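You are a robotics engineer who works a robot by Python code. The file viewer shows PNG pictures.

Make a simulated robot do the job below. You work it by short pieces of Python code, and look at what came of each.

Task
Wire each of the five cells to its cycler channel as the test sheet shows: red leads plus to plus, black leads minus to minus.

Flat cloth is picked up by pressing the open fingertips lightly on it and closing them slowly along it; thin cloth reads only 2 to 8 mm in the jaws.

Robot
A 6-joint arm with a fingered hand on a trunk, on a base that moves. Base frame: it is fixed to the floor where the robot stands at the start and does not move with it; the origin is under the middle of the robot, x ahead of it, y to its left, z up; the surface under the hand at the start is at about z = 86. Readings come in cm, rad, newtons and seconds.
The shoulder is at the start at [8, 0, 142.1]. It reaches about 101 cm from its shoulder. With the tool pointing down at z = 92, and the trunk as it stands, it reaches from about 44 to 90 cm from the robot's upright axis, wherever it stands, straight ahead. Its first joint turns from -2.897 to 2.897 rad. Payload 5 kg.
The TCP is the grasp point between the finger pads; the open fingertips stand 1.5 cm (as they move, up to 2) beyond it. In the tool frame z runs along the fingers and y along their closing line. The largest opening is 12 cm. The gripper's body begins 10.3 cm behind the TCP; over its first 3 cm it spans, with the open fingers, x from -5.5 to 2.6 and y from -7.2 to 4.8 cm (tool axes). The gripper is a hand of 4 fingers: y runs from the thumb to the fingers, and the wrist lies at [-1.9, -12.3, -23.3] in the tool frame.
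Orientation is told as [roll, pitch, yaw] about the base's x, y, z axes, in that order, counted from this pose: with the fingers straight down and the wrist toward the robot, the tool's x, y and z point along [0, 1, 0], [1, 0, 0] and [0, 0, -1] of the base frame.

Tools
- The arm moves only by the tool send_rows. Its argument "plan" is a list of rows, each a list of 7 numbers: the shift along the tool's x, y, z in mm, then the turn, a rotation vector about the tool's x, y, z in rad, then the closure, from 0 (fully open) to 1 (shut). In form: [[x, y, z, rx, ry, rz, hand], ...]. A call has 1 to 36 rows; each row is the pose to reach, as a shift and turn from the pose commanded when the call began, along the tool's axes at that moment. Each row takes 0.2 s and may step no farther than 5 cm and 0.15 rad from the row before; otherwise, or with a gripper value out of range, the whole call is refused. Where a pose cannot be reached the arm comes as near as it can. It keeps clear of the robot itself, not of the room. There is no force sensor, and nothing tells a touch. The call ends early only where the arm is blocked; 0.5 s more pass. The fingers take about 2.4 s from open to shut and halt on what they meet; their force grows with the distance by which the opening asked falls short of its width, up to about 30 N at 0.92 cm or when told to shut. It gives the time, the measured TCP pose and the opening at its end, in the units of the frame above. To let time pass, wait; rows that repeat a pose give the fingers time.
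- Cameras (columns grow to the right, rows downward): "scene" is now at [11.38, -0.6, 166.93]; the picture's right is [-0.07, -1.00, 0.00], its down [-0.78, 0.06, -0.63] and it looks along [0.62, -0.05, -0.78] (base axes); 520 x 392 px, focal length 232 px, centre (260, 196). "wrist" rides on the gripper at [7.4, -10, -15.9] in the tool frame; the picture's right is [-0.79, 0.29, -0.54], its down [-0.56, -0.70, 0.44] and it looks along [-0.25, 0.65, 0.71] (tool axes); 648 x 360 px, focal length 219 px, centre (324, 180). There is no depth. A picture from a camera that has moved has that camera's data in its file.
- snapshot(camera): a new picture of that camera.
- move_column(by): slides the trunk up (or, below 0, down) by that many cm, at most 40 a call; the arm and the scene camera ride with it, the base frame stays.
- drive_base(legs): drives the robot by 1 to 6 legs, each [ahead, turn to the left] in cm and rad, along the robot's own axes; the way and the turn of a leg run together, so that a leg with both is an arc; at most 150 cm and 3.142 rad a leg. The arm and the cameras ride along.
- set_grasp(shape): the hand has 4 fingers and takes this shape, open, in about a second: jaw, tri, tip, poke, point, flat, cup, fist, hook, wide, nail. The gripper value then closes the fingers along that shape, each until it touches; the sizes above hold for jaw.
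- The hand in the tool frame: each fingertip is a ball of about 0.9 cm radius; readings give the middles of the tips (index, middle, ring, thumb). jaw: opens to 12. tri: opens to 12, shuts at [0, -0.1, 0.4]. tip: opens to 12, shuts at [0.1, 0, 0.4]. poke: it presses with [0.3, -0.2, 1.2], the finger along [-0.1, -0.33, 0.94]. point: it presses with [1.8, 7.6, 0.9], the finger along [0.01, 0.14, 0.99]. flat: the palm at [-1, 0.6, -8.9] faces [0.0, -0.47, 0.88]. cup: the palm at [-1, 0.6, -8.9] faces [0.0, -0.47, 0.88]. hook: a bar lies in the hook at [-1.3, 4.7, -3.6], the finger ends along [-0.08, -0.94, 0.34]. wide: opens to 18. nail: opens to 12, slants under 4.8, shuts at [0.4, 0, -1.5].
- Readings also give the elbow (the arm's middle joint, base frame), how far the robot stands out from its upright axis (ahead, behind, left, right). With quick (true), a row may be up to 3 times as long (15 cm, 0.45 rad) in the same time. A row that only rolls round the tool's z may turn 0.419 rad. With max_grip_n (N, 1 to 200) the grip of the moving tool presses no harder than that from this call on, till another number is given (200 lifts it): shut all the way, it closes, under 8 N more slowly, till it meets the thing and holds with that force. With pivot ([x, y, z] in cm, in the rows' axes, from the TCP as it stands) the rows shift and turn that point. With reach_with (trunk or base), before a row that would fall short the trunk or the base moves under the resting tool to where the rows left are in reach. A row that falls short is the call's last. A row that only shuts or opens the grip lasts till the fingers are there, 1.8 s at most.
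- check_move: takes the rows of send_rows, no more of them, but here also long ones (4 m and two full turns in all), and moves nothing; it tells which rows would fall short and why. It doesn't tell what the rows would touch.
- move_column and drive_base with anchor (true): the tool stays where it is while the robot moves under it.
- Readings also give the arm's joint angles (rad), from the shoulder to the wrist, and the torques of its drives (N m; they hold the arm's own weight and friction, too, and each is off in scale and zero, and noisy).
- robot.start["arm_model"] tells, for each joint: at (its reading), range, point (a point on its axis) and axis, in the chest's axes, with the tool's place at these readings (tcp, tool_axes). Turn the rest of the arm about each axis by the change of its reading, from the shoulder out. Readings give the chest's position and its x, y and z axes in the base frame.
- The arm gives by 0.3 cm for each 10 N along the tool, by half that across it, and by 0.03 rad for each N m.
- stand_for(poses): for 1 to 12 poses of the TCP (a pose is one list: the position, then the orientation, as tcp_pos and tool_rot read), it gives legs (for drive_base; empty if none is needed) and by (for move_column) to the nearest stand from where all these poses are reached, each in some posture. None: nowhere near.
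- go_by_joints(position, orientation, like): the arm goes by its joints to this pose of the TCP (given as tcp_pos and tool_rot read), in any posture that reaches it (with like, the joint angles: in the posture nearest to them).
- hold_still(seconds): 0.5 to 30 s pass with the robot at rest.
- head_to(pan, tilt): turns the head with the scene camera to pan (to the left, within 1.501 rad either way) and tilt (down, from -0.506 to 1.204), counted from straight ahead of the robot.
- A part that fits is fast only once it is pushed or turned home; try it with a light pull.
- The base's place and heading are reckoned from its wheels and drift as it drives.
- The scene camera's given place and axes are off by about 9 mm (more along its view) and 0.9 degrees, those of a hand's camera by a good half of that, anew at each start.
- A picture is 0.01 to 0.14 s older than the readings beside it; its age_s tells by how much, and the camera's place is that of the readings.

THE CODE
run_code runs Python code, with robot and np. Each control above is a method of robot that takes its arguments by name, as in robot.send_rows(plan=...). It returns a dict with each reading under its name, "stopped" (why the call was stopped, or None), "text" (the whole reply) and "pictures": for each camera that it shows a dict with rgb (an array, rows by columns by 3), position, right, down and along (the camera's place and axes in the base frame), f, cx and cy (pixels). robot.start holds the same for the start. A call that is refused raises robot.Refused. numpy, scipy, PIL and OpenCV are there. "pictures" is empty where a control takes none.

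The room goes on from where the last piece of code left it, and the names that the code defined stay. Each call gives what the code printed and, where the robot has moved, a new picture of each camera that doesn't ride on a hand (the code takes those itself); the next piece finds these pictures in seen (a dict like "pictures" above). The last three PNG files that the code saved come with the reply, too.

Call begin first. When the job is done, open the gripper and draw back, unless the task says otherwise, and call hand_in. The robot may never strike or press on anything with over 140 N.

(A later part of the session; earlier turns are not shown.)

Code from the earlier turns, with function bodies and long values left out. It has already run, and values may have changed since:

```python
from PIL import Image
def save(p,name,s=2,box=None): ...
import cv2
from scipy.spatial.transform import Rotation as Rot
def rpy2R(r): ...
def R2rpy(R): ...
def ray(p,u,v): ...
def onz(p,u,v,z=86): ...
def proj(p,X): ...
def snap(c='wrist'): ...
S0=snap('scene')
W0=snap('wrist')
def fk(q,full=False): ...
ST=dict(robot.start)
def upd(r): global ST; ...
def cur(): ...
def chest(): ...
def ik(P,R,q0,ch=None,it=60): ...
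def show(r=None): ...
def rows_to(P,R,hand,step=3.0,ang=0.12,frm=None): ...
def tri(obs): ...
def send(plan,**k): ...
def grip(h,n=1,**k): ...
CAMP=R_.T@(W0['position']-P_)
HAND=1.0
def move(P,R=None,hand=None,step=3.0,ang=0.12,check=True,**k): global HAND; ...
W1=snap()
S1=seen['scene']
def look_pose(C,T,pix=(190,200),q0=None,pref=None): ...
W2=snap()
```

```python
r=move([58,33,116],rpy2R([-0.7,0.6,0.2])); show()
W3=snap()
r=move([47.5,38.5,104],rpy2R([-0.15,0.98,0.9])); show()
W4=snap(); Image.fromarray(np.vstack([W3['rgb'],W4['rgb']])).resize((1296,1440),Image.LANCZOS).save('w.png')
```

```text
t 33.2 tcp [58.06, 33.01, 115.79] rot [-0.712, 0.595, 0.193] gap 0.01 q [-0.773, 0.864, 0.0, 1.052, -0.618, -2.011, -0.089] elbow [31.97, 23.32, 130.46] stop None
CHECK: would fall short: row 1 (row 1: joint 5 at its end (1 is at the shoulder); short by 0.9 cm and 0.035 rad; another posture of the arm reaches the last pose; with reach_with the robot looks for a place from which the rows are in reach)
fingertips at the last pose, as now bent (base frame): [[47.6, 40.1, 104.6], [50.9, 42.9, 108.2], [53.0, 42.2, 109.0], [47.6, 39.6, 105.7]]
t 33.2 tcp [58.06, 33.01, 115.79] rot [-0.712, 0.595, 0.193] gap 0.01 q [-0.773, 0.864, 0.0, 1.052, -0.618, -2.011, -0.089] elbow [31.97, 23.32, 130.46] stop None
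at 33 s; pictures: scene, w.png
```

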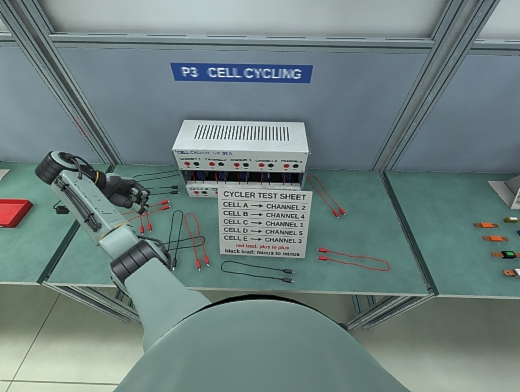

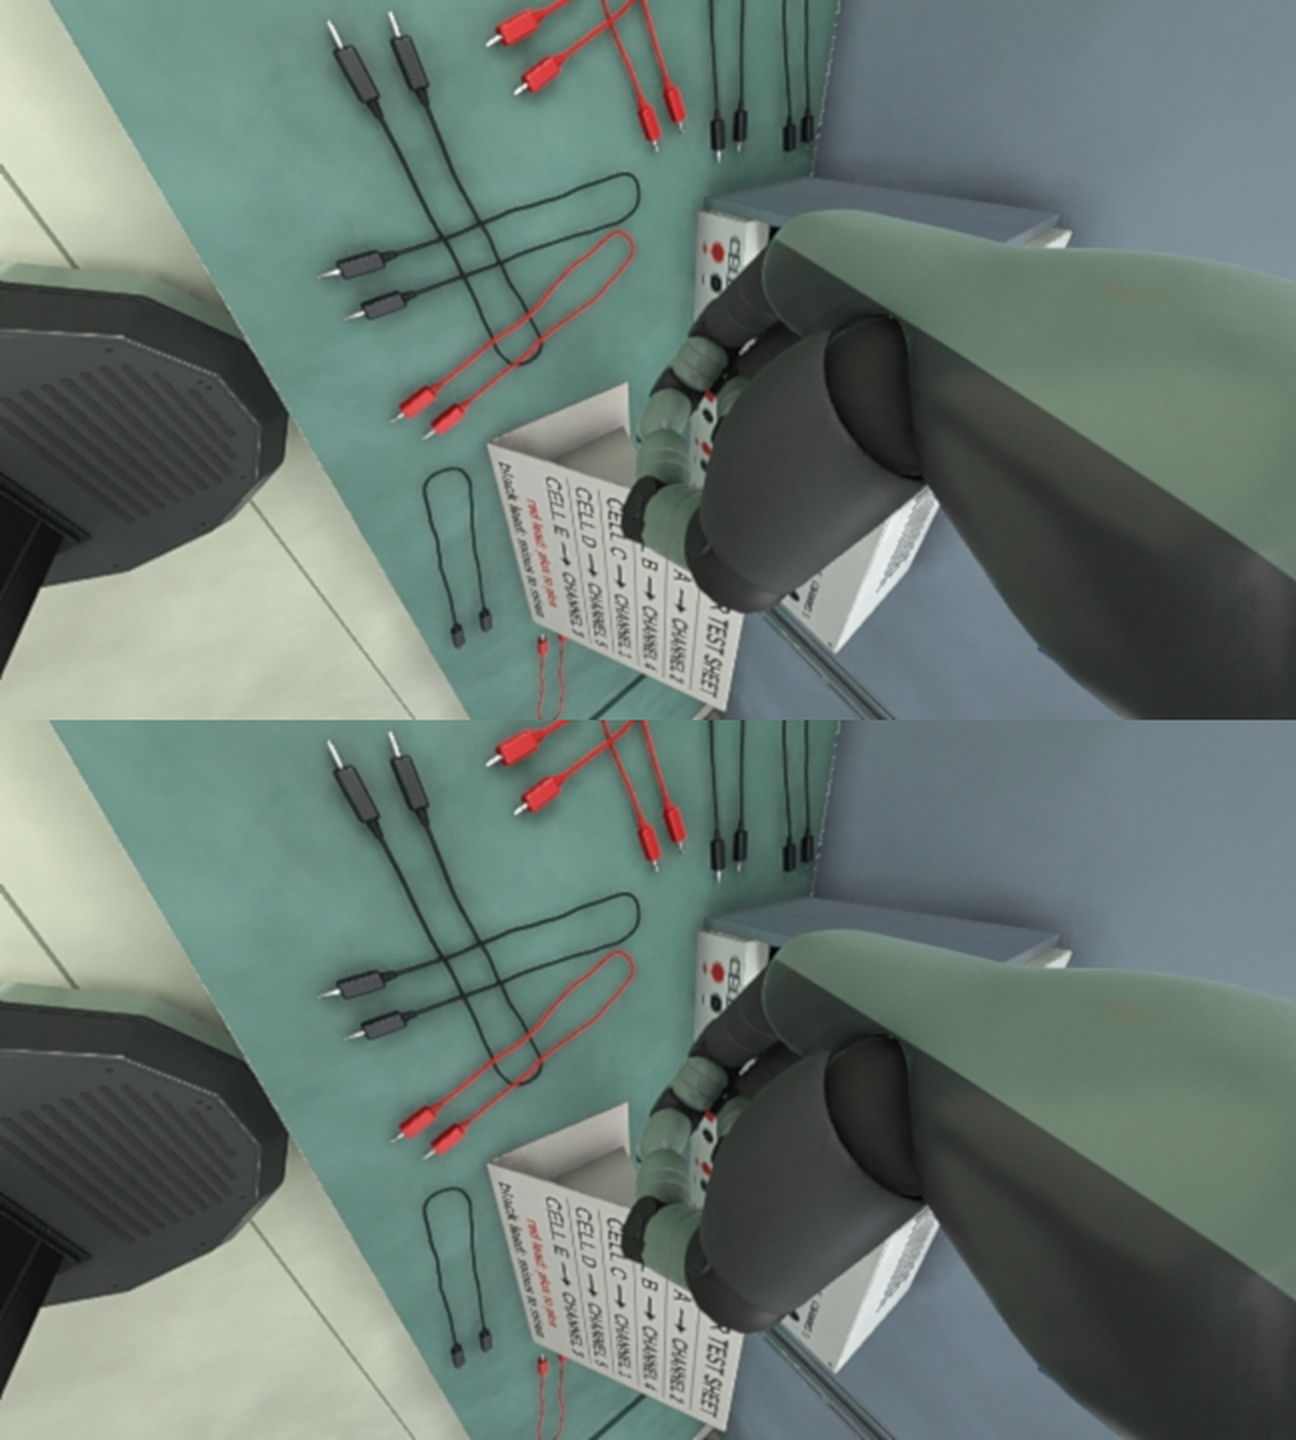

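```python
def fkw(q,ch=None):
    c,C=ch if ch is not None else chest(); p,R=fk(q); return c+C@p,C@R
def qcur():
    p,R=cur(); q,e=ik(p,R,ST['joint angles']); 
    return q if e<5e-3 else np.array(ST['joint angles'])
def path_rows(poses,hand):
    p0,Rr=cur()
    return [list(map(float,np.r_[Rr.T@(P-p0)*10,Rot.from_matrix(Rr.T@R).as_rotvec(),hand])) for P,R in poses]
def follow(poses,hand=None,check=True,**k):
    global HAND
    if hand is not None: HAND=hand
    poses=list(poses); r=None
    while poses:
        p0,Rr=cur(); n=0
        while n<min(36,len(poses)) and Rot.from_matrix(Rr.T@poses[n][1]).magnitude()<2.2: n+=1
        rows=path_rows(poses[:n],HAND); poses=poses[n:]
        if check:
            t=robot.check_move(plan=rows)['text']
            if not t.startswith('every row is in reach'):
                print('CHECK:',t[:300]); return None
        r=send(rows,**k)
        if r['stopped']: return r
    return r
def jpath(q1,q0=None,step=3.0,ang=0.10):
    q0=qcur() if q0 is None else q0
    ts=np.linspace(0,1,201); ps=[fkw(q0+(q1-q0)*t) for t in ts]
    s=np.r_[0,np.cumsum([max(np.linalg.norm(a[0]-b[0])/step,Rot.from_matrix(a[1].T@b[1]).magnitude()/ang) for a,b in zip(ps[:-1],ps[1:])])]
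    n=max(1,int(np.ceil(s[-1]))); tt=np.interp(np.linspace(0,s[-1],n+1)[1:],s,ts)
    return [q0+(q1-q0)*t for t in tt]
def jmove(q1,**k): return follow([fkw(q) for q in jpath(q1)],**k)
q=np.array([-0.81,1.04,0,0.36,-0.08,-1.72,-0.3])
print([fkw(x)[0] for x in jpath(q)])
jmove(q); show()
W4=snap(); save(W4,'w.png',2)
```

```text
[array([ 57.67,  34.3 , 114.26]), array([ 57.09,  35.41, 112.68]), array([ 56.28,  36.46, 111.09]), array([ 55.23,  37.45, 109.52]), array([ 53.94,  38.37, 107.99]), array([ 52.39,  39.22, 106.53]), array([ 50.59,  40.  , 105.17]), array([ 48.54,  40.69, 103.94])]
t 35.4 tcp [48.38, 40.75, 103.95] rot [0.043, 0.973, 1.139] gap 0.01 q [-0.812, 1.023, 0.0, 0.4, -0.072, -1.742, -0.298] elbow [33.42, 26.72, 136.01] stop None
at 35 s; pictures: scene, w.png
```

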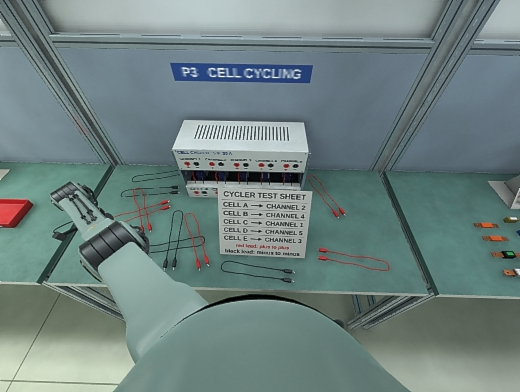

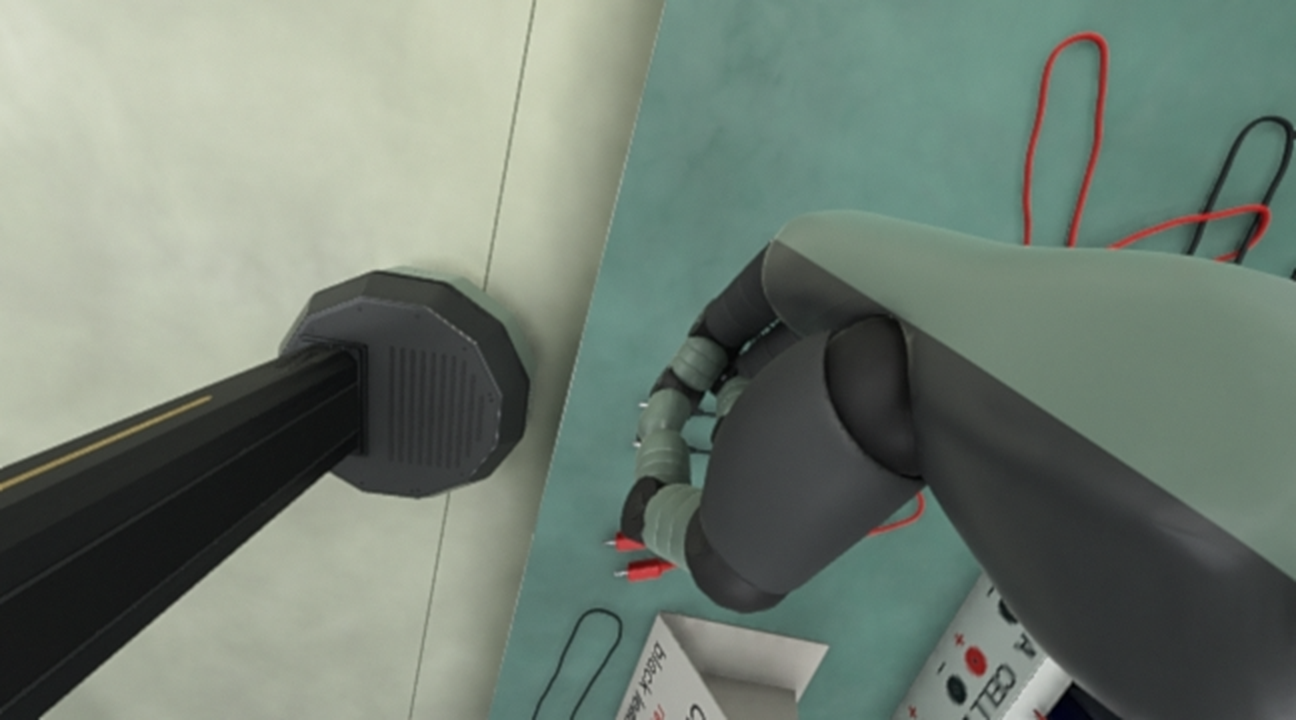

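```python
QN=np.array([-0.5,0.35,0,2.1,0,-1.5,1.2])
for x in jpath(QN)[::3]: print(fkw(x)[0],end=' ')
print(fkw(QN)[0])
jmove(QN); show()
r=upd(robot.drive_base(legs=[[0,0.61],[25,0],[0,-0.73]])); print(r['text'])
```

```text
[ 49.49  41.32 103.67] [ 52.76  42.68 103.46] [ 55.85  43.46 104.28] [ 58.61  43.56 106.16] [ 60.83  42.9  109.12] [ 62.32  41.41 113.12] [ 62.81  39.06 118.08] [ 62.07  35.85 123.87] [ 61.51  34.6  125.95]
t 41.1 tcp [61.31, 34.71, 125.97] rot [0.866, 0.118, -0.35] gap 0.01 q [-0.504, 0.351, 0.0, 2.107, -0.005, -1.51, 1.203] elbow [23.56, 8.58, 116.96] stop None
time_s: 47.4
tcp_pos: [85.48, 41.62, 126.04]
tool_rot: [0.866, 0.112, -0.467]
finger_gap: 0.01
shape: nail
fingertips: [[0.65, 0.47, -1.49], [-1.11, -0.27, -6.85], [-3.26, -0.47, -7.67], [0.23, -0.78, -1.84]]
joint angles: [-0.508, 0.351, 0.0, 2.107, -0.012, -1.508, 1.204]
joint torques: [-0.32, 16.33, -1.11, 10.38, -0.2, 1.89, -0.19]
elbow: [44.8, 20.07, 117.24]
trunk travel left (down, up): [-81.9, 2.1]
robot x, y, heading: [20.56, 14.35, -0.116]
stands out: [66.5, 29.6, 36.0, 33.8]
chest position: [20.51, 14.42, 154.09]
chest axes: [[0.9931, -0.1175, 0.0001], [0.1175, 0.9931, -0.0003], [-0.0001, 0.0003, 1.0]]
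head pan, tilt: [-0.073, 0.894]
at 47 s; pictures: scene
```

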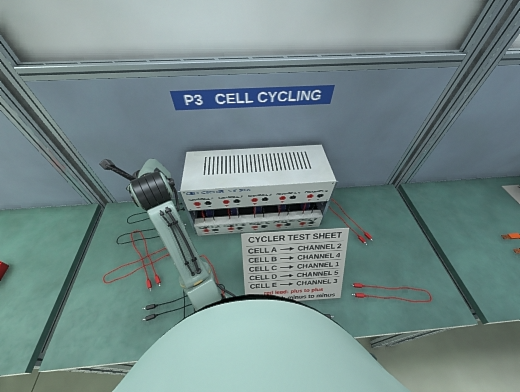

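```python
FR=np.array([88.3,25.7,-0.12])   # panel frame: origin under ch1+ socket face
def RzM(a): return Rot.from_euler('z',a).as_matrix()
def p2b(X): return RzM(FR[2])@np.array(X,float)+[FR[0],FR[1],0]
def b2p(X): return (np.array(X,float)-[FR[0],FR[1],0])@RzM(FR[2])
def Rgrip(al,yaw=0,phi=0,pitch=0):
    B=np.array([[np.cos(al),0,np.sin(al)],[0,-1,0],[np.sin(al),0,-np.cos(al)]]).T
    return RzM(FR[2]+yaw)@Rot.from_euler('y',pitch).as_matrix()@Rot.from_euler('x',phi).as_matrix()@B
ZT=86.0
PLAC=dict(on=True,du=0.,dv=0.)
def sd_box(X,lo,hi):
    d=np.maximum(np.array(lo)-X,X-np.array(hi)); return np.linalg.norm(np.maximum(d,0),axis=-1)+np.minimum(d.max(-1),0)
def sd_plac(X):
    X=X-[PLAC['du'],PLAC['dv'],0]
    tri_=np.array([[-32,86],[-12.7,86],[-16.5,113.2]]); Y=X[:,[0,2]]; ds=[]; ins=np.ones(len(X),bool)
    for i in range(3):
        a,b=tri_[i],tri_[(i+1)%3]; t=np.clip((Y-a)@(b-a)/((b-a)@(b-a)),0,1); ds.append(np.linalg.norm(Y-a-t[:,None]*(b-a),axis=1))
        ins&=((b-a)[0]*(Y-a)[:,1]-(b-a)[1]*(Y-a)[:,0])>=0
    d2=np.min(ds,0)*np.where(ins,-1,1); dv=np.maximum(X[:,1]+16.3,-52.5-X[:,1])
    return np.hypot(np.maximum(d2,0),np.maximum(dv,0))+np.minimum(np.maximum(d2,dv),0)
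HS=[([0.3,0,-1.5],0.9,'tip')]+[([0.3,3.2,-2.5],1.2,'fing'),([0.5,4.3,-5.5],1.3,'fing'),([0.3,-3.2,-2.5],1.2,'fing'),([0.3,-4.8,-5],1.5,'fing'),([0,-4.5,-8.5],2.2,'hand'),
    ([-1.1,-0.4,-6],1.1,'fing'),([-3.3,-0.6,-6.8],1.1,'fing'),([-3.5,2.5,-6],1.3,'fing'),([-1.3,2.5,-5.5],1.3,'fing'),([0.5,2,-9.5],2.2,'hand'),([-3.6,2,-9.8],2.3,'hand'),([-1.6,-1.5,-12],4.2,'hand'),([-1.8,-5,-14.5],4,'hand'),([-1.9,-8.1,-17.7],3.8,'hand'),
    (CAMP+[0,-0.8,-0.8],2.8,'cam'),([3.5,-9.5,-18],2,'cam')]
def spheres(q,ch=None):
    c,C=ch if ch is not None else chest(); p,R,pts,_,_=fk(q,True); S=[]
    for t in np.linspace(0.3,1,6): S.append((pts[1]+(pts[2]-pts[1])*t,6.5,'upper'))
    for t in np.linspace(0,1,9)[1:]: S.append((pts[2]+(pts[4]-pts[2])*t,5.5,'fore'))
    for x,r_,n in HS: S.append((p+R@np.array(x),r_,n))
    return b2p(np.array([c+C@s[0] for s in S])),np.array([s[1] for s in S]),[s[2] for s in S]
def clear(q,ch=None,skip=()):
    X,r_,n=spheres(q,ch); m=np.array([a not in skip for a in n])
    D={'table':sd_box(X,[-47,-300,ZT-3],[30,300,ZT]),'cycler':sd_box(X,[0,-53,ZT],[21,5.5,116.5]),'wall':20-X[:,0]}
    if PLAC['on']: D['plac']=sd_plac(X)
    o={}
    for k,d in D.items():
        e=np.where(m,d-r_,99); i=e.argmin(); o[k]=(round(float(e[i]),1),n[i])
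    return o
def minclear(qs,skip=()):
    o={}
    for q in qs:
        for k,v in clear(q,skip=skip).items():
            if k not in o or v[0]<o[k][0]: o[k]=v
    return o
def goto(P,R,marg=2.0,hand=None,q=None,**k):
    q1,e=ik(P,R,qcur() if q is None else q)
    if e>2e-3: print('IK fail',q1,e); return None
    qs=jpath(q1); o=minclear(qs)
    if min(v[0] for v in o.values())<marg: print('too near',o); return None
    return follow([fkw(x) for x in qs[:-1]]+[(np.array(P,float),R)],hand=hand,**k)
for P,al,yaw,phi in [([-10,0,112],0.6,0,0),([-8,0,109],0.6,0,0),([-8,0,92],0.6,0,0),([-8,0,92],0.8,0,0),([-8,-6,109],0.8,0,0),([-8,-2,100],0.8,0,0.4)]:
    q,e=ik(p2b(P),Rgrip(al,yaw,phi),qcur()); print(P,q,round(e,4),clear(q))
```

```text
[-10, 0, 112] [-0.76  0.27  0.    1.84 -0.96 -2.    2.06] 0.0 {'table': (23.4, 'upper'), 'cycler': (9.7, 'tip'), 'wall': (29.7, 'tip'), 'plac': (11.8, 'fing')}
[-8, 0, 109] [-0.73  0.28  0.    1.73 -0.92 -1.92  2.13] 0.0 {'table': (23.5, 'tip'), 'cycler': (7.7, 'tip'), 'wall': (27.7, 'tip'), 'plac': (12.0, 'fing')}
[-8, 0, 92] [-0.73  0.24  0.    1.28 -0.85 -1.61  2.51] 0.0 {'table': (6.5, 'tip'), 'cycler': (7.7, 'tip'), 'wall': (27.7, 'tip'), 'plac': (11.2, 'fing')}
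[-8, 0, 92] [-0.78  0.19  0.    1.25 -0.98 -1.52  2.73] 0.0 {'table': (6.4, 'tip'), 'cycler': (8.0, 'tip'), 'wall': (28.0, 'tip'), 'plac': (11.0, 'fing')}
[-8, -6, 109] [-0.67  0.11  0.    1.87 -0.99 -1.73  2.23] 0.0 {'table': (21.9, 'upper'), 'cycler': (8.0, 'tip'), 'wall': (28.0, 'tip'), 'plac': (6.1, 'hand')}
[-8, -2, 100] [-0.62  0.04  0.    1.79 -0.66 -1.5   2.55] 0.0 {'table': (13.3, 'fing'), 'cycler': (8.0, 'tip'), 'wall': (28.0, 'tip'), 'plac': (7.6, 'hand')}
at 47 s; pictures: none, as the robot has not moved
```

```python
CAL=[]
goto(p2b([-12,6,122]),Rgrip(0.9,0.3,0)); show()
for P,al,yaw,phi in [([-10,0,112],0.6,0,0),([-7,-2,109],0.8,0,0),([-8,0,93],0.7,0,0),([-8,-2,100],0.9,0,0.4)]:
    r=goto(p2b(P),Rgrip(al,yaw,phi)); upd(robot.hold_still(seconds=0.6)); show()
    p=snap(); p['tcp']=cur(); CAL.append(p)
Image.fromarray(np.vstack([np.hstack([c['rgb'] for c in CAL[:2]]),np.hstack([c['rgb'] for c in CAL[2:4]])])).save('w.png')
save(CAL[1],'a.png',4,(0,60,400,360))
```

```text
t 50.4 tcp [77.36, 33.06, 122.07] rot [0.903, -0.001, -1.391] gap 0.01 q [-0.918, 0.192, 0.0, 2.122, -1.065, -1.789, 1.962] elbow [36.49, 21.61, 114.79] stop None
t 52.4 tcp [78.24, 26.87, 112.17] rot [0.596, 0.002, -1.687] gap 0.01 q [-0.759, 0.271, 0.0, 1.847, -0.962, -2.004, 2.053] elbow [40.43, 22.2, 115.95] stop None
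t 53.9 tcp [81.16, 24.6, 108.75] rot [0.799, 0.001, -1.692] gap 0.01 q [-0.731, 0.182, 0.0, 1.768, -1.005, -1.758, 2.279] elbow [37.38, 19.92, 114.68] stop None
t 56.2 tcp [80.37, 26.55, 92.9] rot [0.706, -0.003, -1.692] gap 0.01 q [-0.754, 0.208, 0.0, 1.314, -0.918, -1.581, 2.594] elbow [38.24, 20.54, 115.02] stop None
t 58.2 tcp [80.04, 24.61, 100.12] rot [0.9, 0.4, -1.692] gap 0.01 q [-0.656, 0.014, 0.0, 1.775, -0.738, -1.454, 2.669] elbow [32.21, 15.46, 113.18] stop None
at 58 s; pictures: scene, w.png, a.png
```

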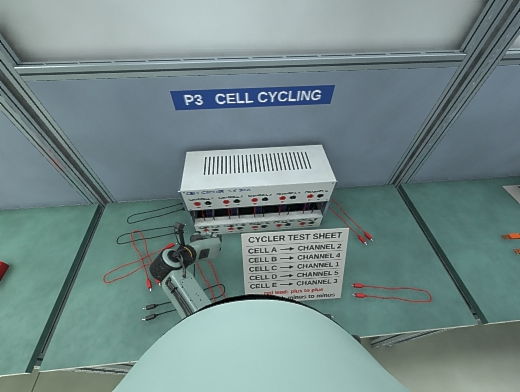

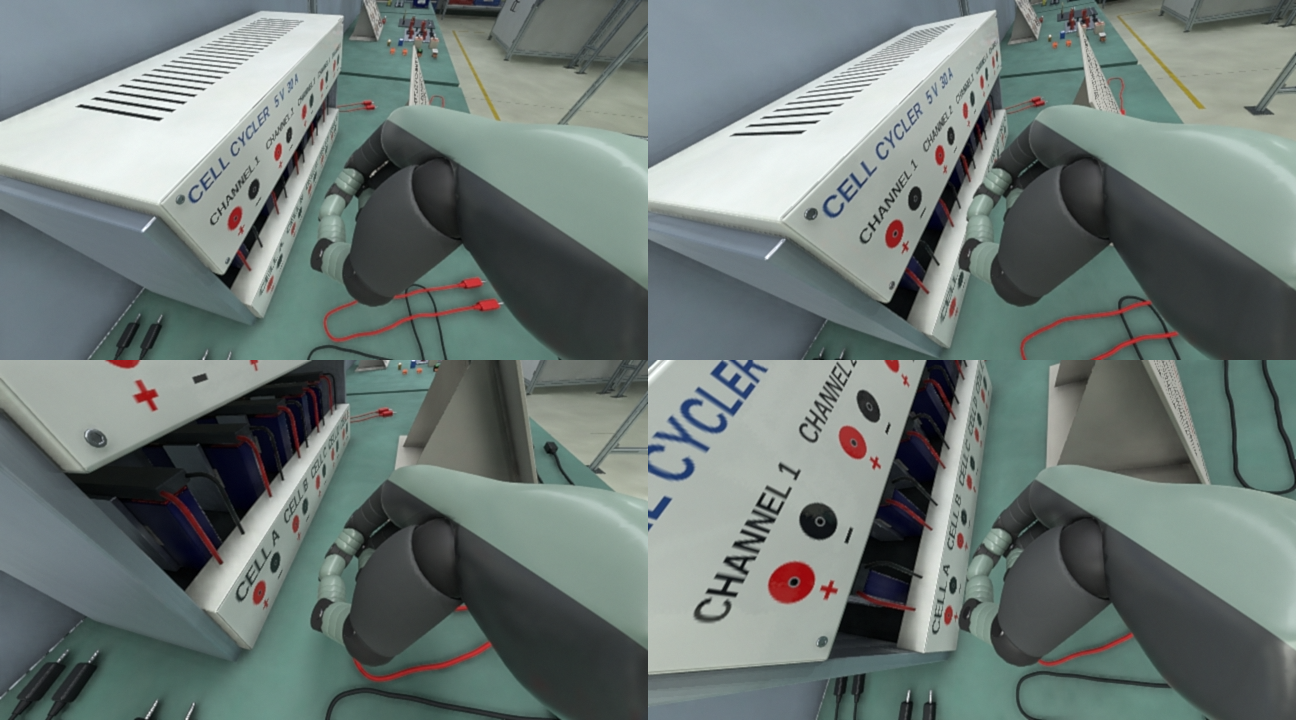

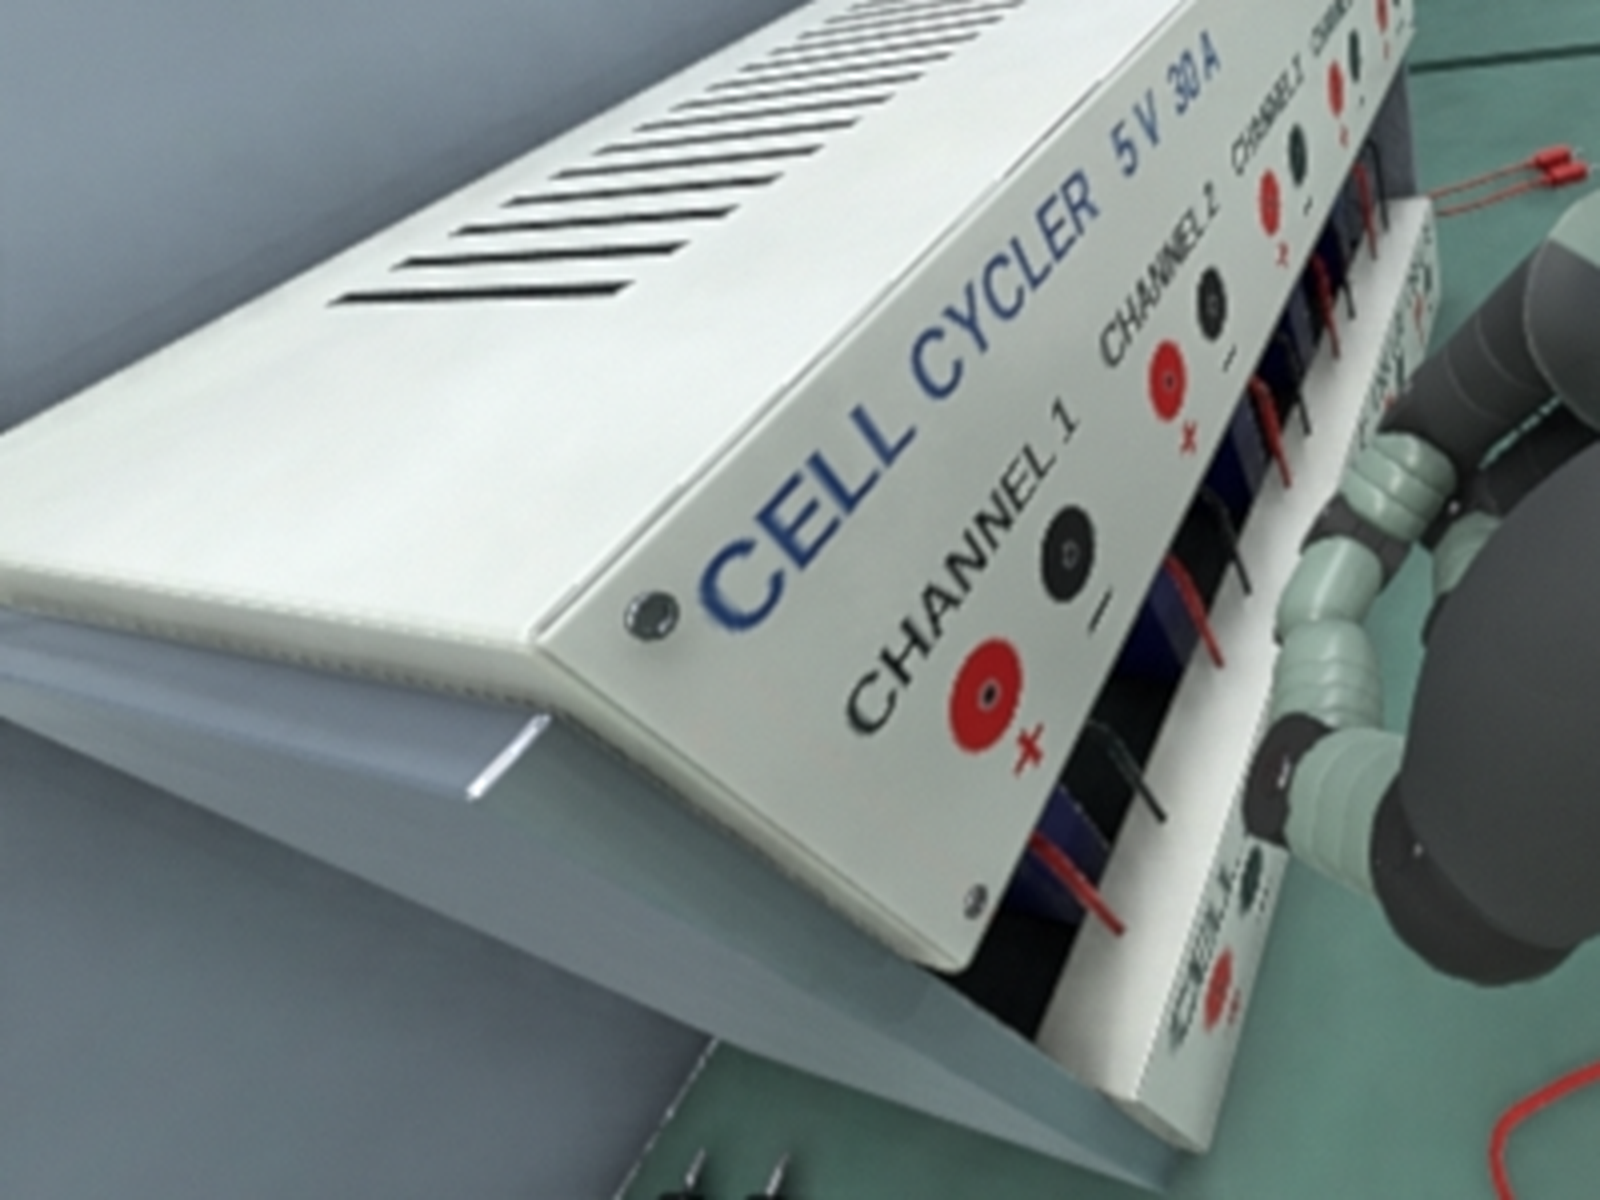

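```python
print(tri([(CAL[0],235,219),(CAL[1],894-648,234),(CAL[3],792-648,583-360)]))
print(tri([(CAL[0],278,153),(CAL[1],940-648,155),(CAL[3],852-648,441-360)]))
print(tri([(CAL[2],260,594-360),(CAL[3],948-648,614-360)]))
def shot():
    upd(robot.hold_still(seconds=0.5)); p=snap(); p['tcp']=cur(); p['st']=ST; return p
for P,al,yaw,phi in [([-10,2,98],1.1,0.4,0.3),([-12,0,100],0.9,0.9,0.0),([-14,-3,103],0.5,1.2,-0.2),([-10,-3,112],0.9,0.6,0.3),([-8,-12,122],1.0,0.3,0.5),([-6,-25,122],0.9,0.2,0.5)]:
    r=goto(p2b(P),Rgrip(al,yaw,phi),marg=3)
    if r is None: continue
    CAL.append(shot()); show()
def sheet(ps,name='w.png',cols=2):
    ims=[p['rgb'] if isinstance(p,dict) else p for p in ps]
    while len(ims)%cols: ims.append(ims[0]*0)
    Image.fromarray(np.vstack([np.hstack(ims[i:i+cols]) for i in range(0,len(ims),cols)])).save(name)
sheet(CAL[4:])
```

```text
(array([ 87.66,  26.42, 110.4 ]), [array([ 0.2, -0.8]), array([-0.4, -1.6]), array([1.7, 3.2])])
(array([ 86.48,  15.65, 110.51]), [array([ 1.1, -1.5]), array([-0.2, -1.1]), array([0.8, 5.2])])
(array([87.88, 26.09, 89.8 ]), [array([-0.6, -0.2]), array([0.5, 0. ])])
t 60.0 tcp [78.58, 28.77, 97.93] rot [1.093, 0.301, -1.293] gap 0.01 q [-0.716, -0.136, 0.0, 1.733, -0.888, -1.033, 2.693] elbow [27.0, 12.39, 113.29] stop None
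t 62.4 tcp [76.37, 27.16, 100.1] rot [0.902, 0.002, -0.794] gap 0.01 q [-0.452, -0.274, 0.0, 1.939, -0.447, -0.686, 1.648] elbow [21.67, 11.13, 113.51] stop None
t 64.5 tcp [74.16, 24.45, 103.1] rot [0.499, -0.202, -0.485] gap 0.01 q [-0.391, -0.272, 0.0, 2.131, -0.284, -0.93, 0.937] elbow [21.41, 11.48, 113.53] stop None
too near {'table': (18.6, 'tip'), 'cycler': (8.2, 'fing'), 'wall': (28.2, 'fing'), 'plac': (2.9, 'hand')}
too near {'table': (19.1, 'tip'), 'cycler': (6.9, 'fing'), 'wall': (26.8, 'fing'), 'plac': (1.4, 'hand')}
too near {'table': (18.8, 'tip'), 'cycler': (4.6, 'fing'), 'wall': (24.6, 'fing'), 'plac': (0.1, 'hand')}
at 64 s; pictures: scene, w.png
```

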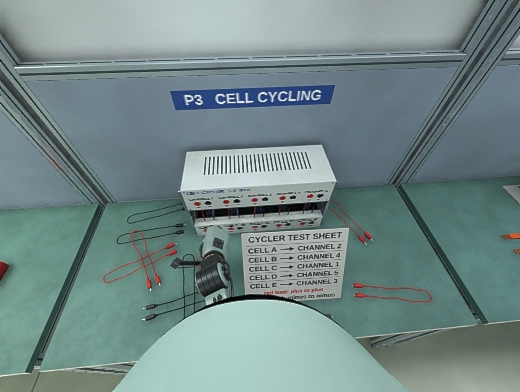

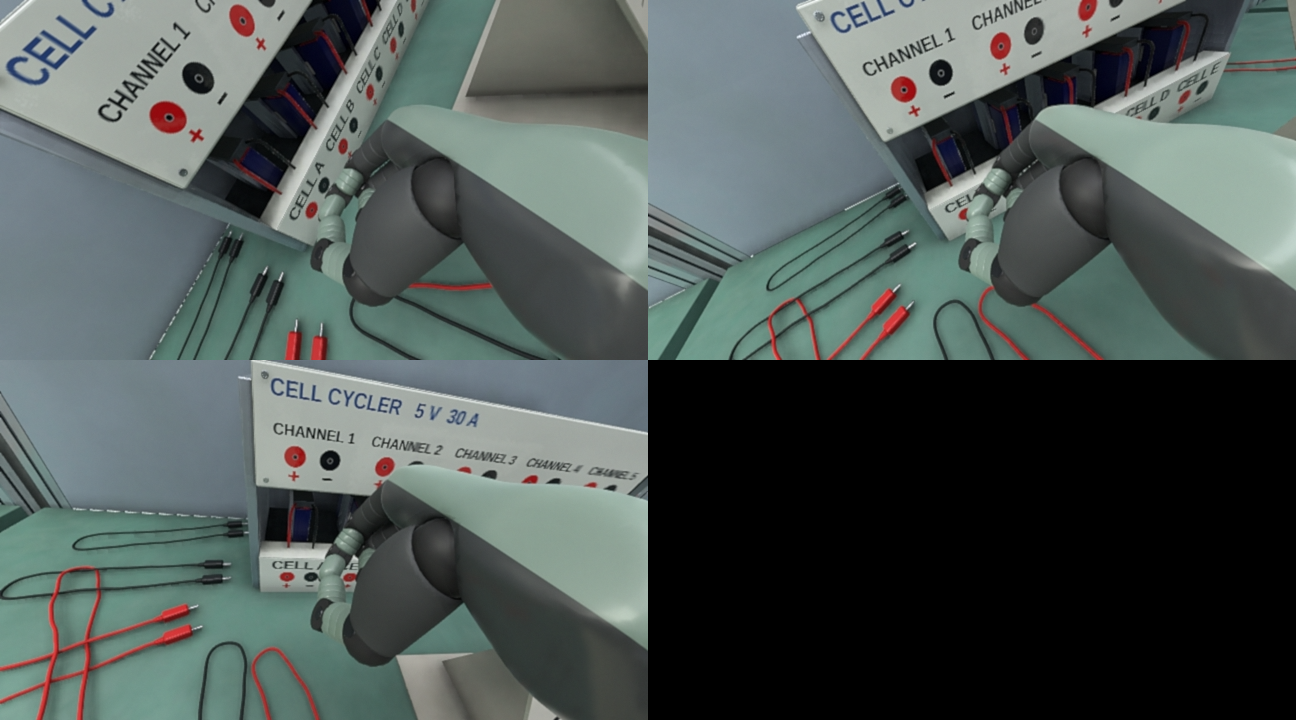

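```python
from scipy.optimize import least_squares
from scipy import ndimage as ndi
CC=np.zeros(10)  # rotvec(3), trans(3), df, k1, dcx, dcy
def camRT(p,cc=None):
    cc=CC if cc is None else cc
    Rg=np.array([p['right'],p['down'],p['along']]).T
    u_,_,vt_=np.linalg.svd(Rg); Rg=u_@vt_
    if p['f']>225: return Rg,p['position'],p['f'],0,p['cx'],p['cy']
    return Rg@Rot.from_rotvec(cc[:3]).as_matrix(),p['position']+Rg@cc[3:6],p['f']*(1+cc[6]),cc[7],p['cx']-0.5+cc[8],p['cy']-0.5+cc[9]
def proj(p,X,cc=None):
    R,t,f,k,cx,cy=camRT(p,cc); Y=(np.array(X,float)-t)@R; x=Y[...,:2]/Y[...,2:]
    x=x*(1+k*(x**2).sum(-1,keepdims=True)); return x*f+[cx,cy]
def ray(p,u,v):
    R,t,f,k,cx,cy=camRT(p); xd=np.array([u-cx,v-cy])/f; x=xd.copy()
    for i in range(8): x=xd/(1+k*(x@x))
    d=R@np.r_[x,1]; return d/np.linalg.norm(d)
def cpos(p): return camRT(p)[1]
def onplane(p,u,v,X0,n):
    d=ray(p,u,v); c=cpos(p); return c+d*((np.array(X0)-c)@n)/(d@n)
def onz(p,u,v,z): return onplane(p,u,v,[0,0,z],np.array([0,0,1.]))
def tri(obs):
    A=np.zeros((3,3));b=np.zeros(3)
    for p,u,v in obs:
        d=ray(p,u,v); M=np.eye(3)-np.outer(d,d); A+=M; b+=M@cpos(p)
    X=np.linalg.solve(A,b)
    return X,[np.round(proj(p,X)-[u,v],1) for p,u,v in obs]
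def p2b(X,fr=None):
    fr=FR if fr is None else fr
    return np.array(X,float)@RzM(fr[2]).T+[fr[0],fr[1],0]
LAY=np.array([110.3,89.9,11.0,4.0,0.,0.])  # z up, z low, pitch, pair, du low, dv low
def sock(name,lay=None):
    lay=LAY if lay is None else lay
    up=name[0] in '12345'; i='12345'.index(name[0]) if up else 'ABCDE'.index(name[0])
    return np.array([0 if up else lay[4],-i*lay[2]-(lay[3] if name[1]=='-' else 0)+(0 if up else lay[5]),lay[0] if up else lay[1]])
NAMES=[a+b for a in '12345ABCDE' for b in '+-']
def warp(p,O,ex,ey,w,h,res):
    gx,gy=np.meshgrid((np.arange(w)-(w-1)/2)*res,(np.arange(h)-(h-1)/2)*res)
    X=np.array(O)+gx[...,None]*np.array(ex)+gy[...,None]*np.array(ey); uv=proj(p,X).astype(np.float32)
    R,t=camRT(p)[:2]; uv[((X-t)@R[:,2])<1]=-100
    return cv2.remap(p['rgb'],uv[...,0],uv[...,1],cv2.INTER_CUBIC,borderMode=cv2.BORDER_CONSTANT,borderValue=(0,0,0))
def det_sock(p,name,maxoff=1.3):
    O=p2b(sock(name)); ex=RzM(FR[2])@[0,-1,0]; ey=np.array([0,0,-1.]); res=0.05; n=111
    uv=proj(p,O)
    if not(8<uv[0]<640 and 8<uv[1]<352): return None
    im=warp(p,O,ex,ey,n,n,res).astype(float); g=im[...,1]
    hi=np.percentile(g,75); lo=np.percentile(g,5)
    if hi-lo<40: return None
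    m=ndi.binary_fill_holes(g<(hi+lo)/2); m=ndi.binary_opening(m,np.hypot(*np.mgrid[-9:10,-9:10])<=9)
    lab,k=ndi.label(m); best=None
    for i in range(1,k+1):
        ys,xs=np.nonzero(lab==i); A=len(xs)*res**2; c=np.array([xs.mean(),ys.mean()]); off=(c-(n-1)/2)*res
        ev=np.sqrt(np.linalg.eigvalsh(np.cov(xs,ys)))*res*2
        if not(0.8<ev[0] and ev[1]<1.4 and ev[1]/ev[0]<1.3) or np.linalg.norm(off)>maxoff: continue
        col=im[lab==i].mean(0); red=col[0]>col[1]*1.7
        if red!=(name[1]=='+'): continue
        best=(proj(p,O+off[0]*ex+off[1]*ey),off,ev)
    return best
FR=np.array([87.7,26.3,-0.115])
def collect(ps,names=NAMES,maxoff=1.3):
    obs=[]
    for i,p in enumerate(ps):
        for n in names:
            d=det_sock(p,n,maxoff)
            if d is not None: obs.append((i,n,d[0],d[1],d[2]))
    return obs
def fit(ps,obs,fitcam=True,lens=True):
    global CC,FR,LAY
    def unpack(x): return x[:10]*np.r_[np.ones(6),np.ones(4)*lens],x[10:13],x[13:19],x[19:].reshape(-1,6)
    def res(x):
        cc,fr,lay,dp=unpack(x); o=[]
        for i,n,uv,*_ in obs:
            c=cc.copy(); c[:6]+=dp[i]; o+=list((proj(ps[i],p2b(sock(n,lay),fr),c)-uv)/0.25)
        o+=list(x[:10]/[.02,.02,.02,1,1,1,.02,.05,3,3]); o+=list((dp/[.002,.002,.002,.05,.05,.05]).ravel())
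        return np.array(o)
    s=least_squares(res,np.r_[CC,FR,LAY,np.zeros(6*len(ps))],loss='soft_l1',x_scale='jac')
    cc,fr,lay,dp=unpack(s.x); CC,FR,LAY=cc,fr,lay
    e=s.fun[:2*len(obs)]*0.25; sd=np.sqrt(np.diag(np.linalg.inv(s.jac.T@s.jac)))
    print('n',len(obs),'rms px',np.sqrt((e**2).mean()).round(3),'max',np.abs(e).max().round(2))
    with np.printoptions(precision=4): print('CC',CC,'\n sd',sd[:10],'\nFR',FR,sd[10:13],'\nLAY',LAY,sd[13:19]); print(dp)
for it in range(2):
    obs=collect(CAL); print([(i,n) for i,n,*_ in obs]); fit(CAL,obs)
print(np.mean([o[4] for o in obs],0))
```

```text
[(0, '1+'), (0, '1-'), (0, '2+'), (0, '2-'), (0, 'A-'), (0, 'B-'), (1, '1+'), (1, '1-'), (1, '2+'), (1, '2-'), (1, '3+'), (1, 'A+'), (1, 'A-'), (2, 'A+'), (2, 'A-'), (2, 'B+'), (2, 'B-'), (3, '1+'), (3, '1-'), (3, '2+'), (3, '2-'), (3, 'A+'), (3, 'A-'), (3, 'B+'), (3, 'B-'), (4, '1+'), (4, '1-'), (4, '2+'), (4, 'A+'), (4, 'A-'), (4, 'B+'), (4, 'B-'), (4, 'C+'), (4, 'C-'), (4, 'D+'), (5, '1+'), (5, '1-'), (5, '2+'), (5, '2-'), (5, 'D-'), (6, '1+'), (6, '1-'), (6, '2+'), (6, 'A+'), (6, 'A-')]
n 45 rms px 0.055 max 0.14
CC [ 0.0078 -0.0079  0.0043  0.2244  0.3213  1.1669 -0.0034  0.0008 -1.3422  0.2115] 
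 sd [0.0026 0.0054 0.0038 0.1124 0.1079 0.1884 0.0044 0.0043 1.0791 0.7899] 
FR [87.4778 25.8836 -0.0915] [0.0921 0.1026 0.0054] 
LAY [109.6527  90.1009  10.8431   4.0188  -0.0592  -0.0334] [0.1363 0.1434 0.0645 0.0251 0.052  0.0449]
[[-0.0008  0.0005 -0.0006  0.0121  0.0375 -0.0161]
 [ 0.001   0.0005 -0.      0.0091 -0.0099  0.0124]
 [-0.0003 -0.0017  0.0002 -0.0372 -0.0041  0.0081]
 [ 0.0006  0.0002  0.0002  0.0188 -0.0762  0.0165]
 [-0.0001  0.0001 -0.0006 -0.039   0.0493 -0.0793]
 [-0.0011  0.0001  0.0009  0.0265  0.009   0.0253]
 [ 0.0007 -0.0002  0.     -0.0007 -0.0187  0.0012]]
[(0, '1+'), (0, '1-'), (0, '2+'), (0, '2-'), (0, '3+'), (0, '3-'), (0, '4-'), (0, '5-'), (0, 'A-'), (0, 'B-'), (1, '1+'), (1, '1-'), (1, '2+'), (1, '2-'), (1, '3+'), (1, '3-'), (1, '4-'), (1, '5-'), (1, 'A+'), (1, 'A-'), (2, 'A+'), (2, 'A-'), (2, 'B+'), (2, 'B-'), (2, 'C-'), (2, 'D-'), (2, 'E-'), (3, '1+'), (3, '1-'), (3, '2+'), (3, '2-'), (3, 'A+'), (3, 'A-'), (3, 'B+'), (3, 'B-'), (3, 'C+'), (3, 'C-'), (3, 'D-'), (3, 'E-'), (4, '1+'), (4, '1-'), (4, '2+'), (4, 'A+'), (4, 'A-'), (4, 'B+'), (4, 'B-'), (4, 'C+'), (4, 'C-'), (4, 'D+'), (4, 'D-'), (5, '1+'), (5, '1-'), (5, '2+'), (5, '2-'), (5, 'D-'), (5, 'E+'), (5, 'E-'), (6, '1+'), (6, '1-'), (6, '2+'), (6, 'A+'), (6, 'A-')]
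n 62 rms px 0.058 max 0.2
CC [ 0.0079 -0.0062  0.0053  0.2544  0.302   1.1784 -0.0016  0.0002 -0.9704 -0.0357] 
 sd [0.0023 0.0048 0.0037 0.1057 0.1042 0.1716 0.0028 0.0026 0.8717 0.7066] 
FR [87.4535 25.8414 -0.0934] [0.0911 0.0951 0.0051] 
LAY [109.6205  90.0939  10.8143   4.0119  -0.053   -0.0178] [0.1326 0.1418 0.0603 0.0239 0.0465 0.0414]
[[-0.0004  0.0006 -0.0006  0.013   0.0513 -0.0302]
 [ 0.0006  0.0005 -0.      0.0154 -0.0138  0.0142]
 [-0.0005 -0.0019  0.0004 -0.0431 -0.0065  0.0081]
 [ 0.0007  0.     -0.0002  0.0215 -0.0873  0.0195]
 [ 0.0003  0.0006 -0.0006 -0.0526  0.0418 -0.0856]
 [-0.0011  0.      0.001   0.0277  0.0069  0.0274]
 [ 0.0004 -0.0004  0.0001 -0.0017 -0.0111  0.0071]]
[1.11 1.2 ]
at 64 s; pictures: none, as the robot has not moved
```

```python
fit(CAL,obs,lens=False)
move(p2b([-14,4,108]),Rgrip(0.7,0.9,0)); 
goto(p2b([-10,2,124]),Rgrip(1.0,0.5,0.3)); show()
for P,al,yaw,phi in [([-8,-12,124],1.0,0.3,0.3),([-7,-27,122],0.9,0.2,0.2),([-8,-40,121],0.9,0.3,0.0),([-9,-45,120],0.7,0.9,-0.2)]:
    r=goto(p2b(P),Rgrip(al,yaw,phi),marg=3)
    if r is None: continue
    CAL.append(shot()); show()
sheet(CAL[7:])
obs=collect(CAL); fit(CAL,obs,lens=False)
```

```text
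n 62 rms px 0.057 max 0.2
CC [ 0.0078 -0.0024  0.0064  0.2988  0.2983  1.0941  0.     -0.      0.     -0.    ] 
 sd [0.0015 0.0034 0.0031 0.1003 0.0976 0.1573 0.02   0.05   3.     3.    ] 
FR [87.4198 25.8253 -0.0944] [0.0869 0.0808 0.0044] 
LAY [109.635   90.1124  10.8171   4.0126  -0.0451  -0.0072] [0.1359 0.1445 0.0558 0.0226 0.045  0.021 ]
[[-0.0005  0.0011 -0.0004  0.018   0.049  -0.0388]
 [ 0.0008  0.001   0.0001  0.0182 -0.0213  0.0142]
 [-0.0003 -0.0014  0.0007 -0.0474 -0.0059  0.0036]
 [ 0.001   0.0002 -0.0002  0.0186 -0.0907  0.0141]
 [ 0.0003  0.0005 -0.0008 -0.0617  0.0384 -0.1001]
 [-0.0013 -0.0012  0.0008  0.0392  0.0072  0.0413]
 [ 0.0001 -0.0005 -0.0001 -0.0085 -0.0026  0.0152]]
t 67.4 tcp [77.58, 28.83, 124.14] rot [1.005, 0.298, -1.161] gap 0.01 q [-0.627, 0.072, 0.0, 2.412, -0.541, -1.653, 1.88] elbow [34.38, 16.76, 113.64] stop None
t 69.5 tcp [78.35, 14.5, 124.06] rot [0.998, 0.296, -1.366] gap 0.01 q [-0.304, 0.026, 0.0, 2.47, -0.452, -1.634, 1.806] elbow [33.27, 14.26, 113.42] stop None
t 71.6 tcp [78.06, -0.18, 122.09] rot [0.905, 0.204, -1.465] gap 0.01 q [0.098, 0.031, 0.0, 2.419, -0.269, -1.559, 1.527] elbow [33.26, 12.39, 113.4] stop None
t 73.5 tcp [75.44, -13.25, 120.96] rot [0.895, 0.002, -1.361] gap 0.01 q [0.517, 0.012, 0.0, 2.32, 0.068, -1.285, 1.065] elbow [32.18, 10.96, 113.55] stop None
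t 75.9 tcp [74.34, -18.23, 119.83] rot [0.697, -0.203, -0.767] gap 0.01 q [0.836, 0.197, 0.0, 2.072, 0.698, -1.414, 0.202] elbow [35.2, 3.72, 115.06] stop None
n 85 rms px 0.062 max 0.22
CC [ 0.0079 -0.0036  0.0071  0.2743  0.2826  1.0823 -0.      0.     -0.     -0.    ] 
 sd [0.0011 0.0022 0.0015 0.0755 0.0857 0.1186 0.02   0.05   3.     3.    ] 
FR [87.4266 25.8416 -0.0943] [0.0725 0.063  0.0022] 
LAY [109.6635  90.1568  10.8047   4.0091  -0.0221   0.005 ] [0.1203 0.1247 0.0138 0.0097 0.0376 0.018 ]
[[-0.0005  0.0016 -0.0005  0.0402  0.0672 -0.0323]
 [ 0.0005  0.0013  0.0001  0.0412 -0.0094  0.0114]
 [-0.0004 -0.0012  0.0006 -0.0448  0.0013  0.0027]
 [ 0.0006  0.0003 -0.0004  0.028  -0.067   0.0247]
 [ 0.0003  0.0004 -0.0012 -0.0534  0.0604 -0.082 ]
 [-0.001  -0.0009  0.0002  0.0501  0.0109  0.0609]
 [ 0.0006  0.0003 -0.0002  0.003  -0.0076  0.0281]
 [ 0.0015 -0.0004 -0.0003 -0.0054 -0.0193  0.0109]
 [ 0.0003 -0.0003  0.0006 -0.0179 -0.0284  0.0065]
 [ 0.0002 -0.0025  0.0004 -0.0502  0.0071 -0.0022]
 [-0.0027  0.0008  0.0009  0.0022  0.0025 -0.0806]]
at 76 s; pictures: scene, w.png
```

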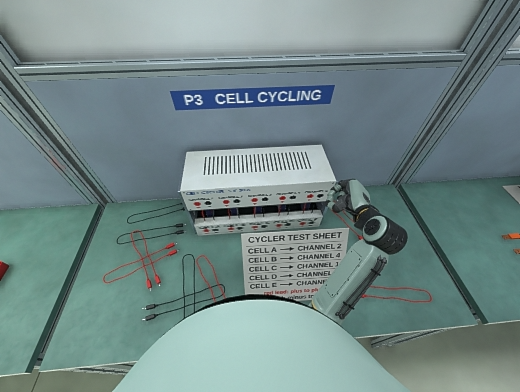

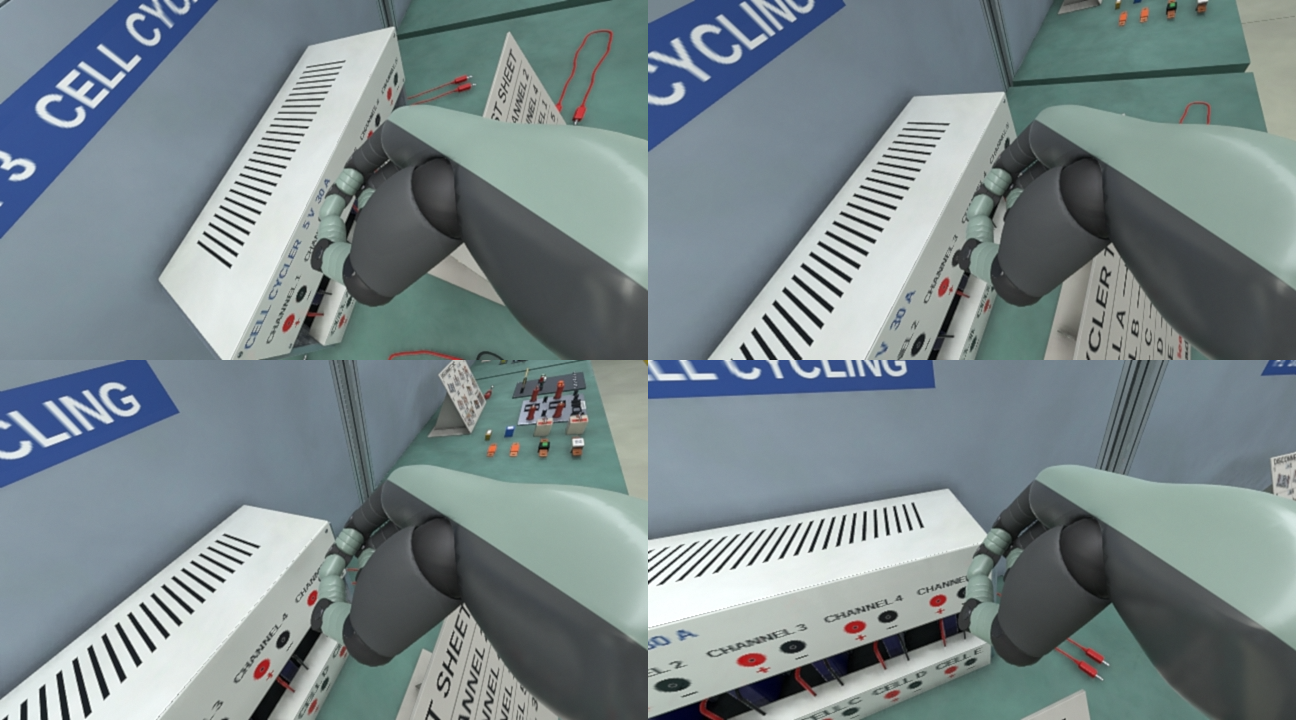

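```python
X,e=tri([(CAL[0],413,45),(CAL[1],432,24),(CAL[7],510,32),(CAL[10],437,330)]); print('TR',b2p(X),e)
X,e=tri([(CAL[0],413,45),(CAL[1],432,24),(CAL[7],510,32)]); print('TR',b2p(X),e)
print('foot back left',b2p(onz(CAL[6],396,294,86.4)))
def topview(p,cen,w,h,res=0.1,z=86.6):
    # image up = +u, right = -v
    return warp(p,p2b([cen[0],cen[1],z]),RzM(FR[2])@[0,-1,0],RzM(FR[2])@[-1,0,0],int(w/res),int(h/res),res)
def crops(items,name='a.png',s=6,r=30,cols=4):
    ims=[]
    for p,u,v in items:
        M=np.array([[s,0,s*r-s*u],[0,s,s*r-s*v]],float); im=cv2.warpAffine(p['rgb'],M,(2*r*s,2*r*s),flags=cv2.INTER_CUBIC)
        cv2.drawMarker(im,(r*s,r*s),(255,255,0),cv2.MARKER_CROSS,10,1); ims.append(im)
    sheet(ims,name,cols)
for i in (2,3,4,5,6):
    print(i,proj(CAL[i],p2b([0,5.3,86])))
sheet([topview(CAL[i],(2,18),40,40,0.1) for i in (0,2,4,5,6,3)],'a.png',3)
```

```text
TR [-16.97 -52.22 112.41] [array([0.7, 1.2]), array([-1.3, -1.1]), array([-1.5, -0.2]), array([1.7, 3.5])]
TR [-17.05 -52.28 112.36] [array([1. , 1.4]), array([-0.9, -1. ]), array([-0.9, -0.3])]
foot back left [-11.79 -16.2   86.4 ]
2 [246.77 299.91]
3 [307.85 296.42]
4 [310.82 252.63]
5 [296.68 244.46]
6 [254.58 232.26]
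at 76 s; pictures: a.png
```

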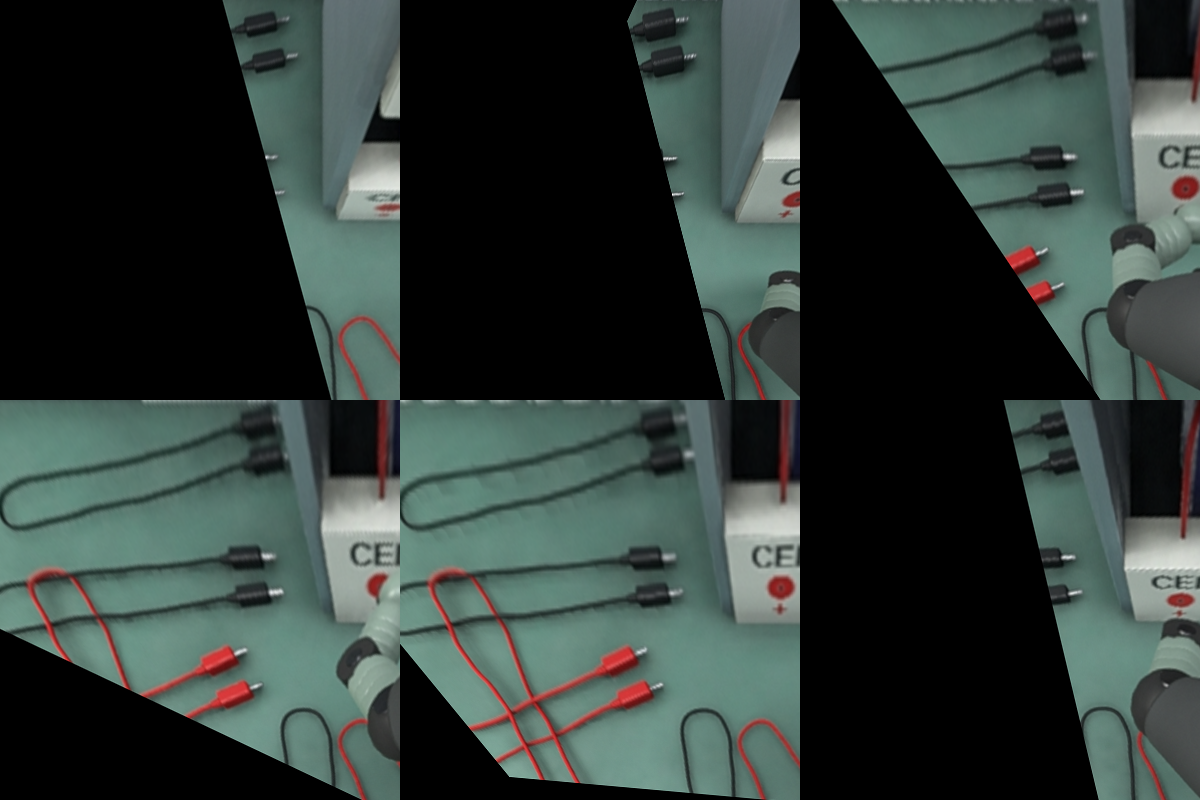

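```python
move(p2b([-22,-47,121]),Rgrip(1.0,0.5,0)); 
upd(robot.set_grasp(shape='poke')); HAND=0.0; print(ST['fingertips'])
Rp=Rgrip(1.047,0,0); nz=Rp[:,2]; PP=p2b([-17-4.4*0.577,-47,108])
q,e=ik(PP,Rp,qcur()); print(q,e,clear(q))
goto(PP-nz*5.2,Rp,marg=1.5); A0=shot(); show(); print(ST['fingertips'],ST['joint torques'])
save(A0,'w.png',2)
```

```text
[[0.33, 0.23, 0.47], [-1.19, -0.4, -5.08], [-3.23, -0.85, -5.88], [1.77, 0.09, -4.21]]
[ 0.76 -0.35  0.    2.13  0.11 -0.63  1.12] 1.0771395658224367e-06 {'table': (20.7, 'fing'), 'cycler': (19.8, 'tip'), 'wall': (39.8, 'tip'), 'plac': (0.7, 'tip')}
CHECK: would fall short: row 6 (row 6: the arm would meet the robot's body; short by 1.0 cm and 0.035 rad; the last pose is in reach with the trunk moved by -10.0 cm; with reach_with the robot looks for a place from which the rows are in reach)
fingertips at the last pose, as now bent (base frame): [[59.6,
t 79.9 tcp [61.13, -18.83, 121.19] rot [0.994, 0.001, -1.168] gap 0.01 q [1.159, -0.049, 0.0, 2.323, 0.829, -1.45, 0.524] elbow [29.32, 11.42, 113.16] stop None
[[0.31, 0.21, 0.48], [-1.17, -0.39, -5.51], [-3.31, -0.83, -6.47], [0.84, -0.4, -4.74]] [-0.43, 9.26, -0.43, 11.6, 1.13, 1.6, -0.16]
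at 80 s; pictures: scene, w.png
```

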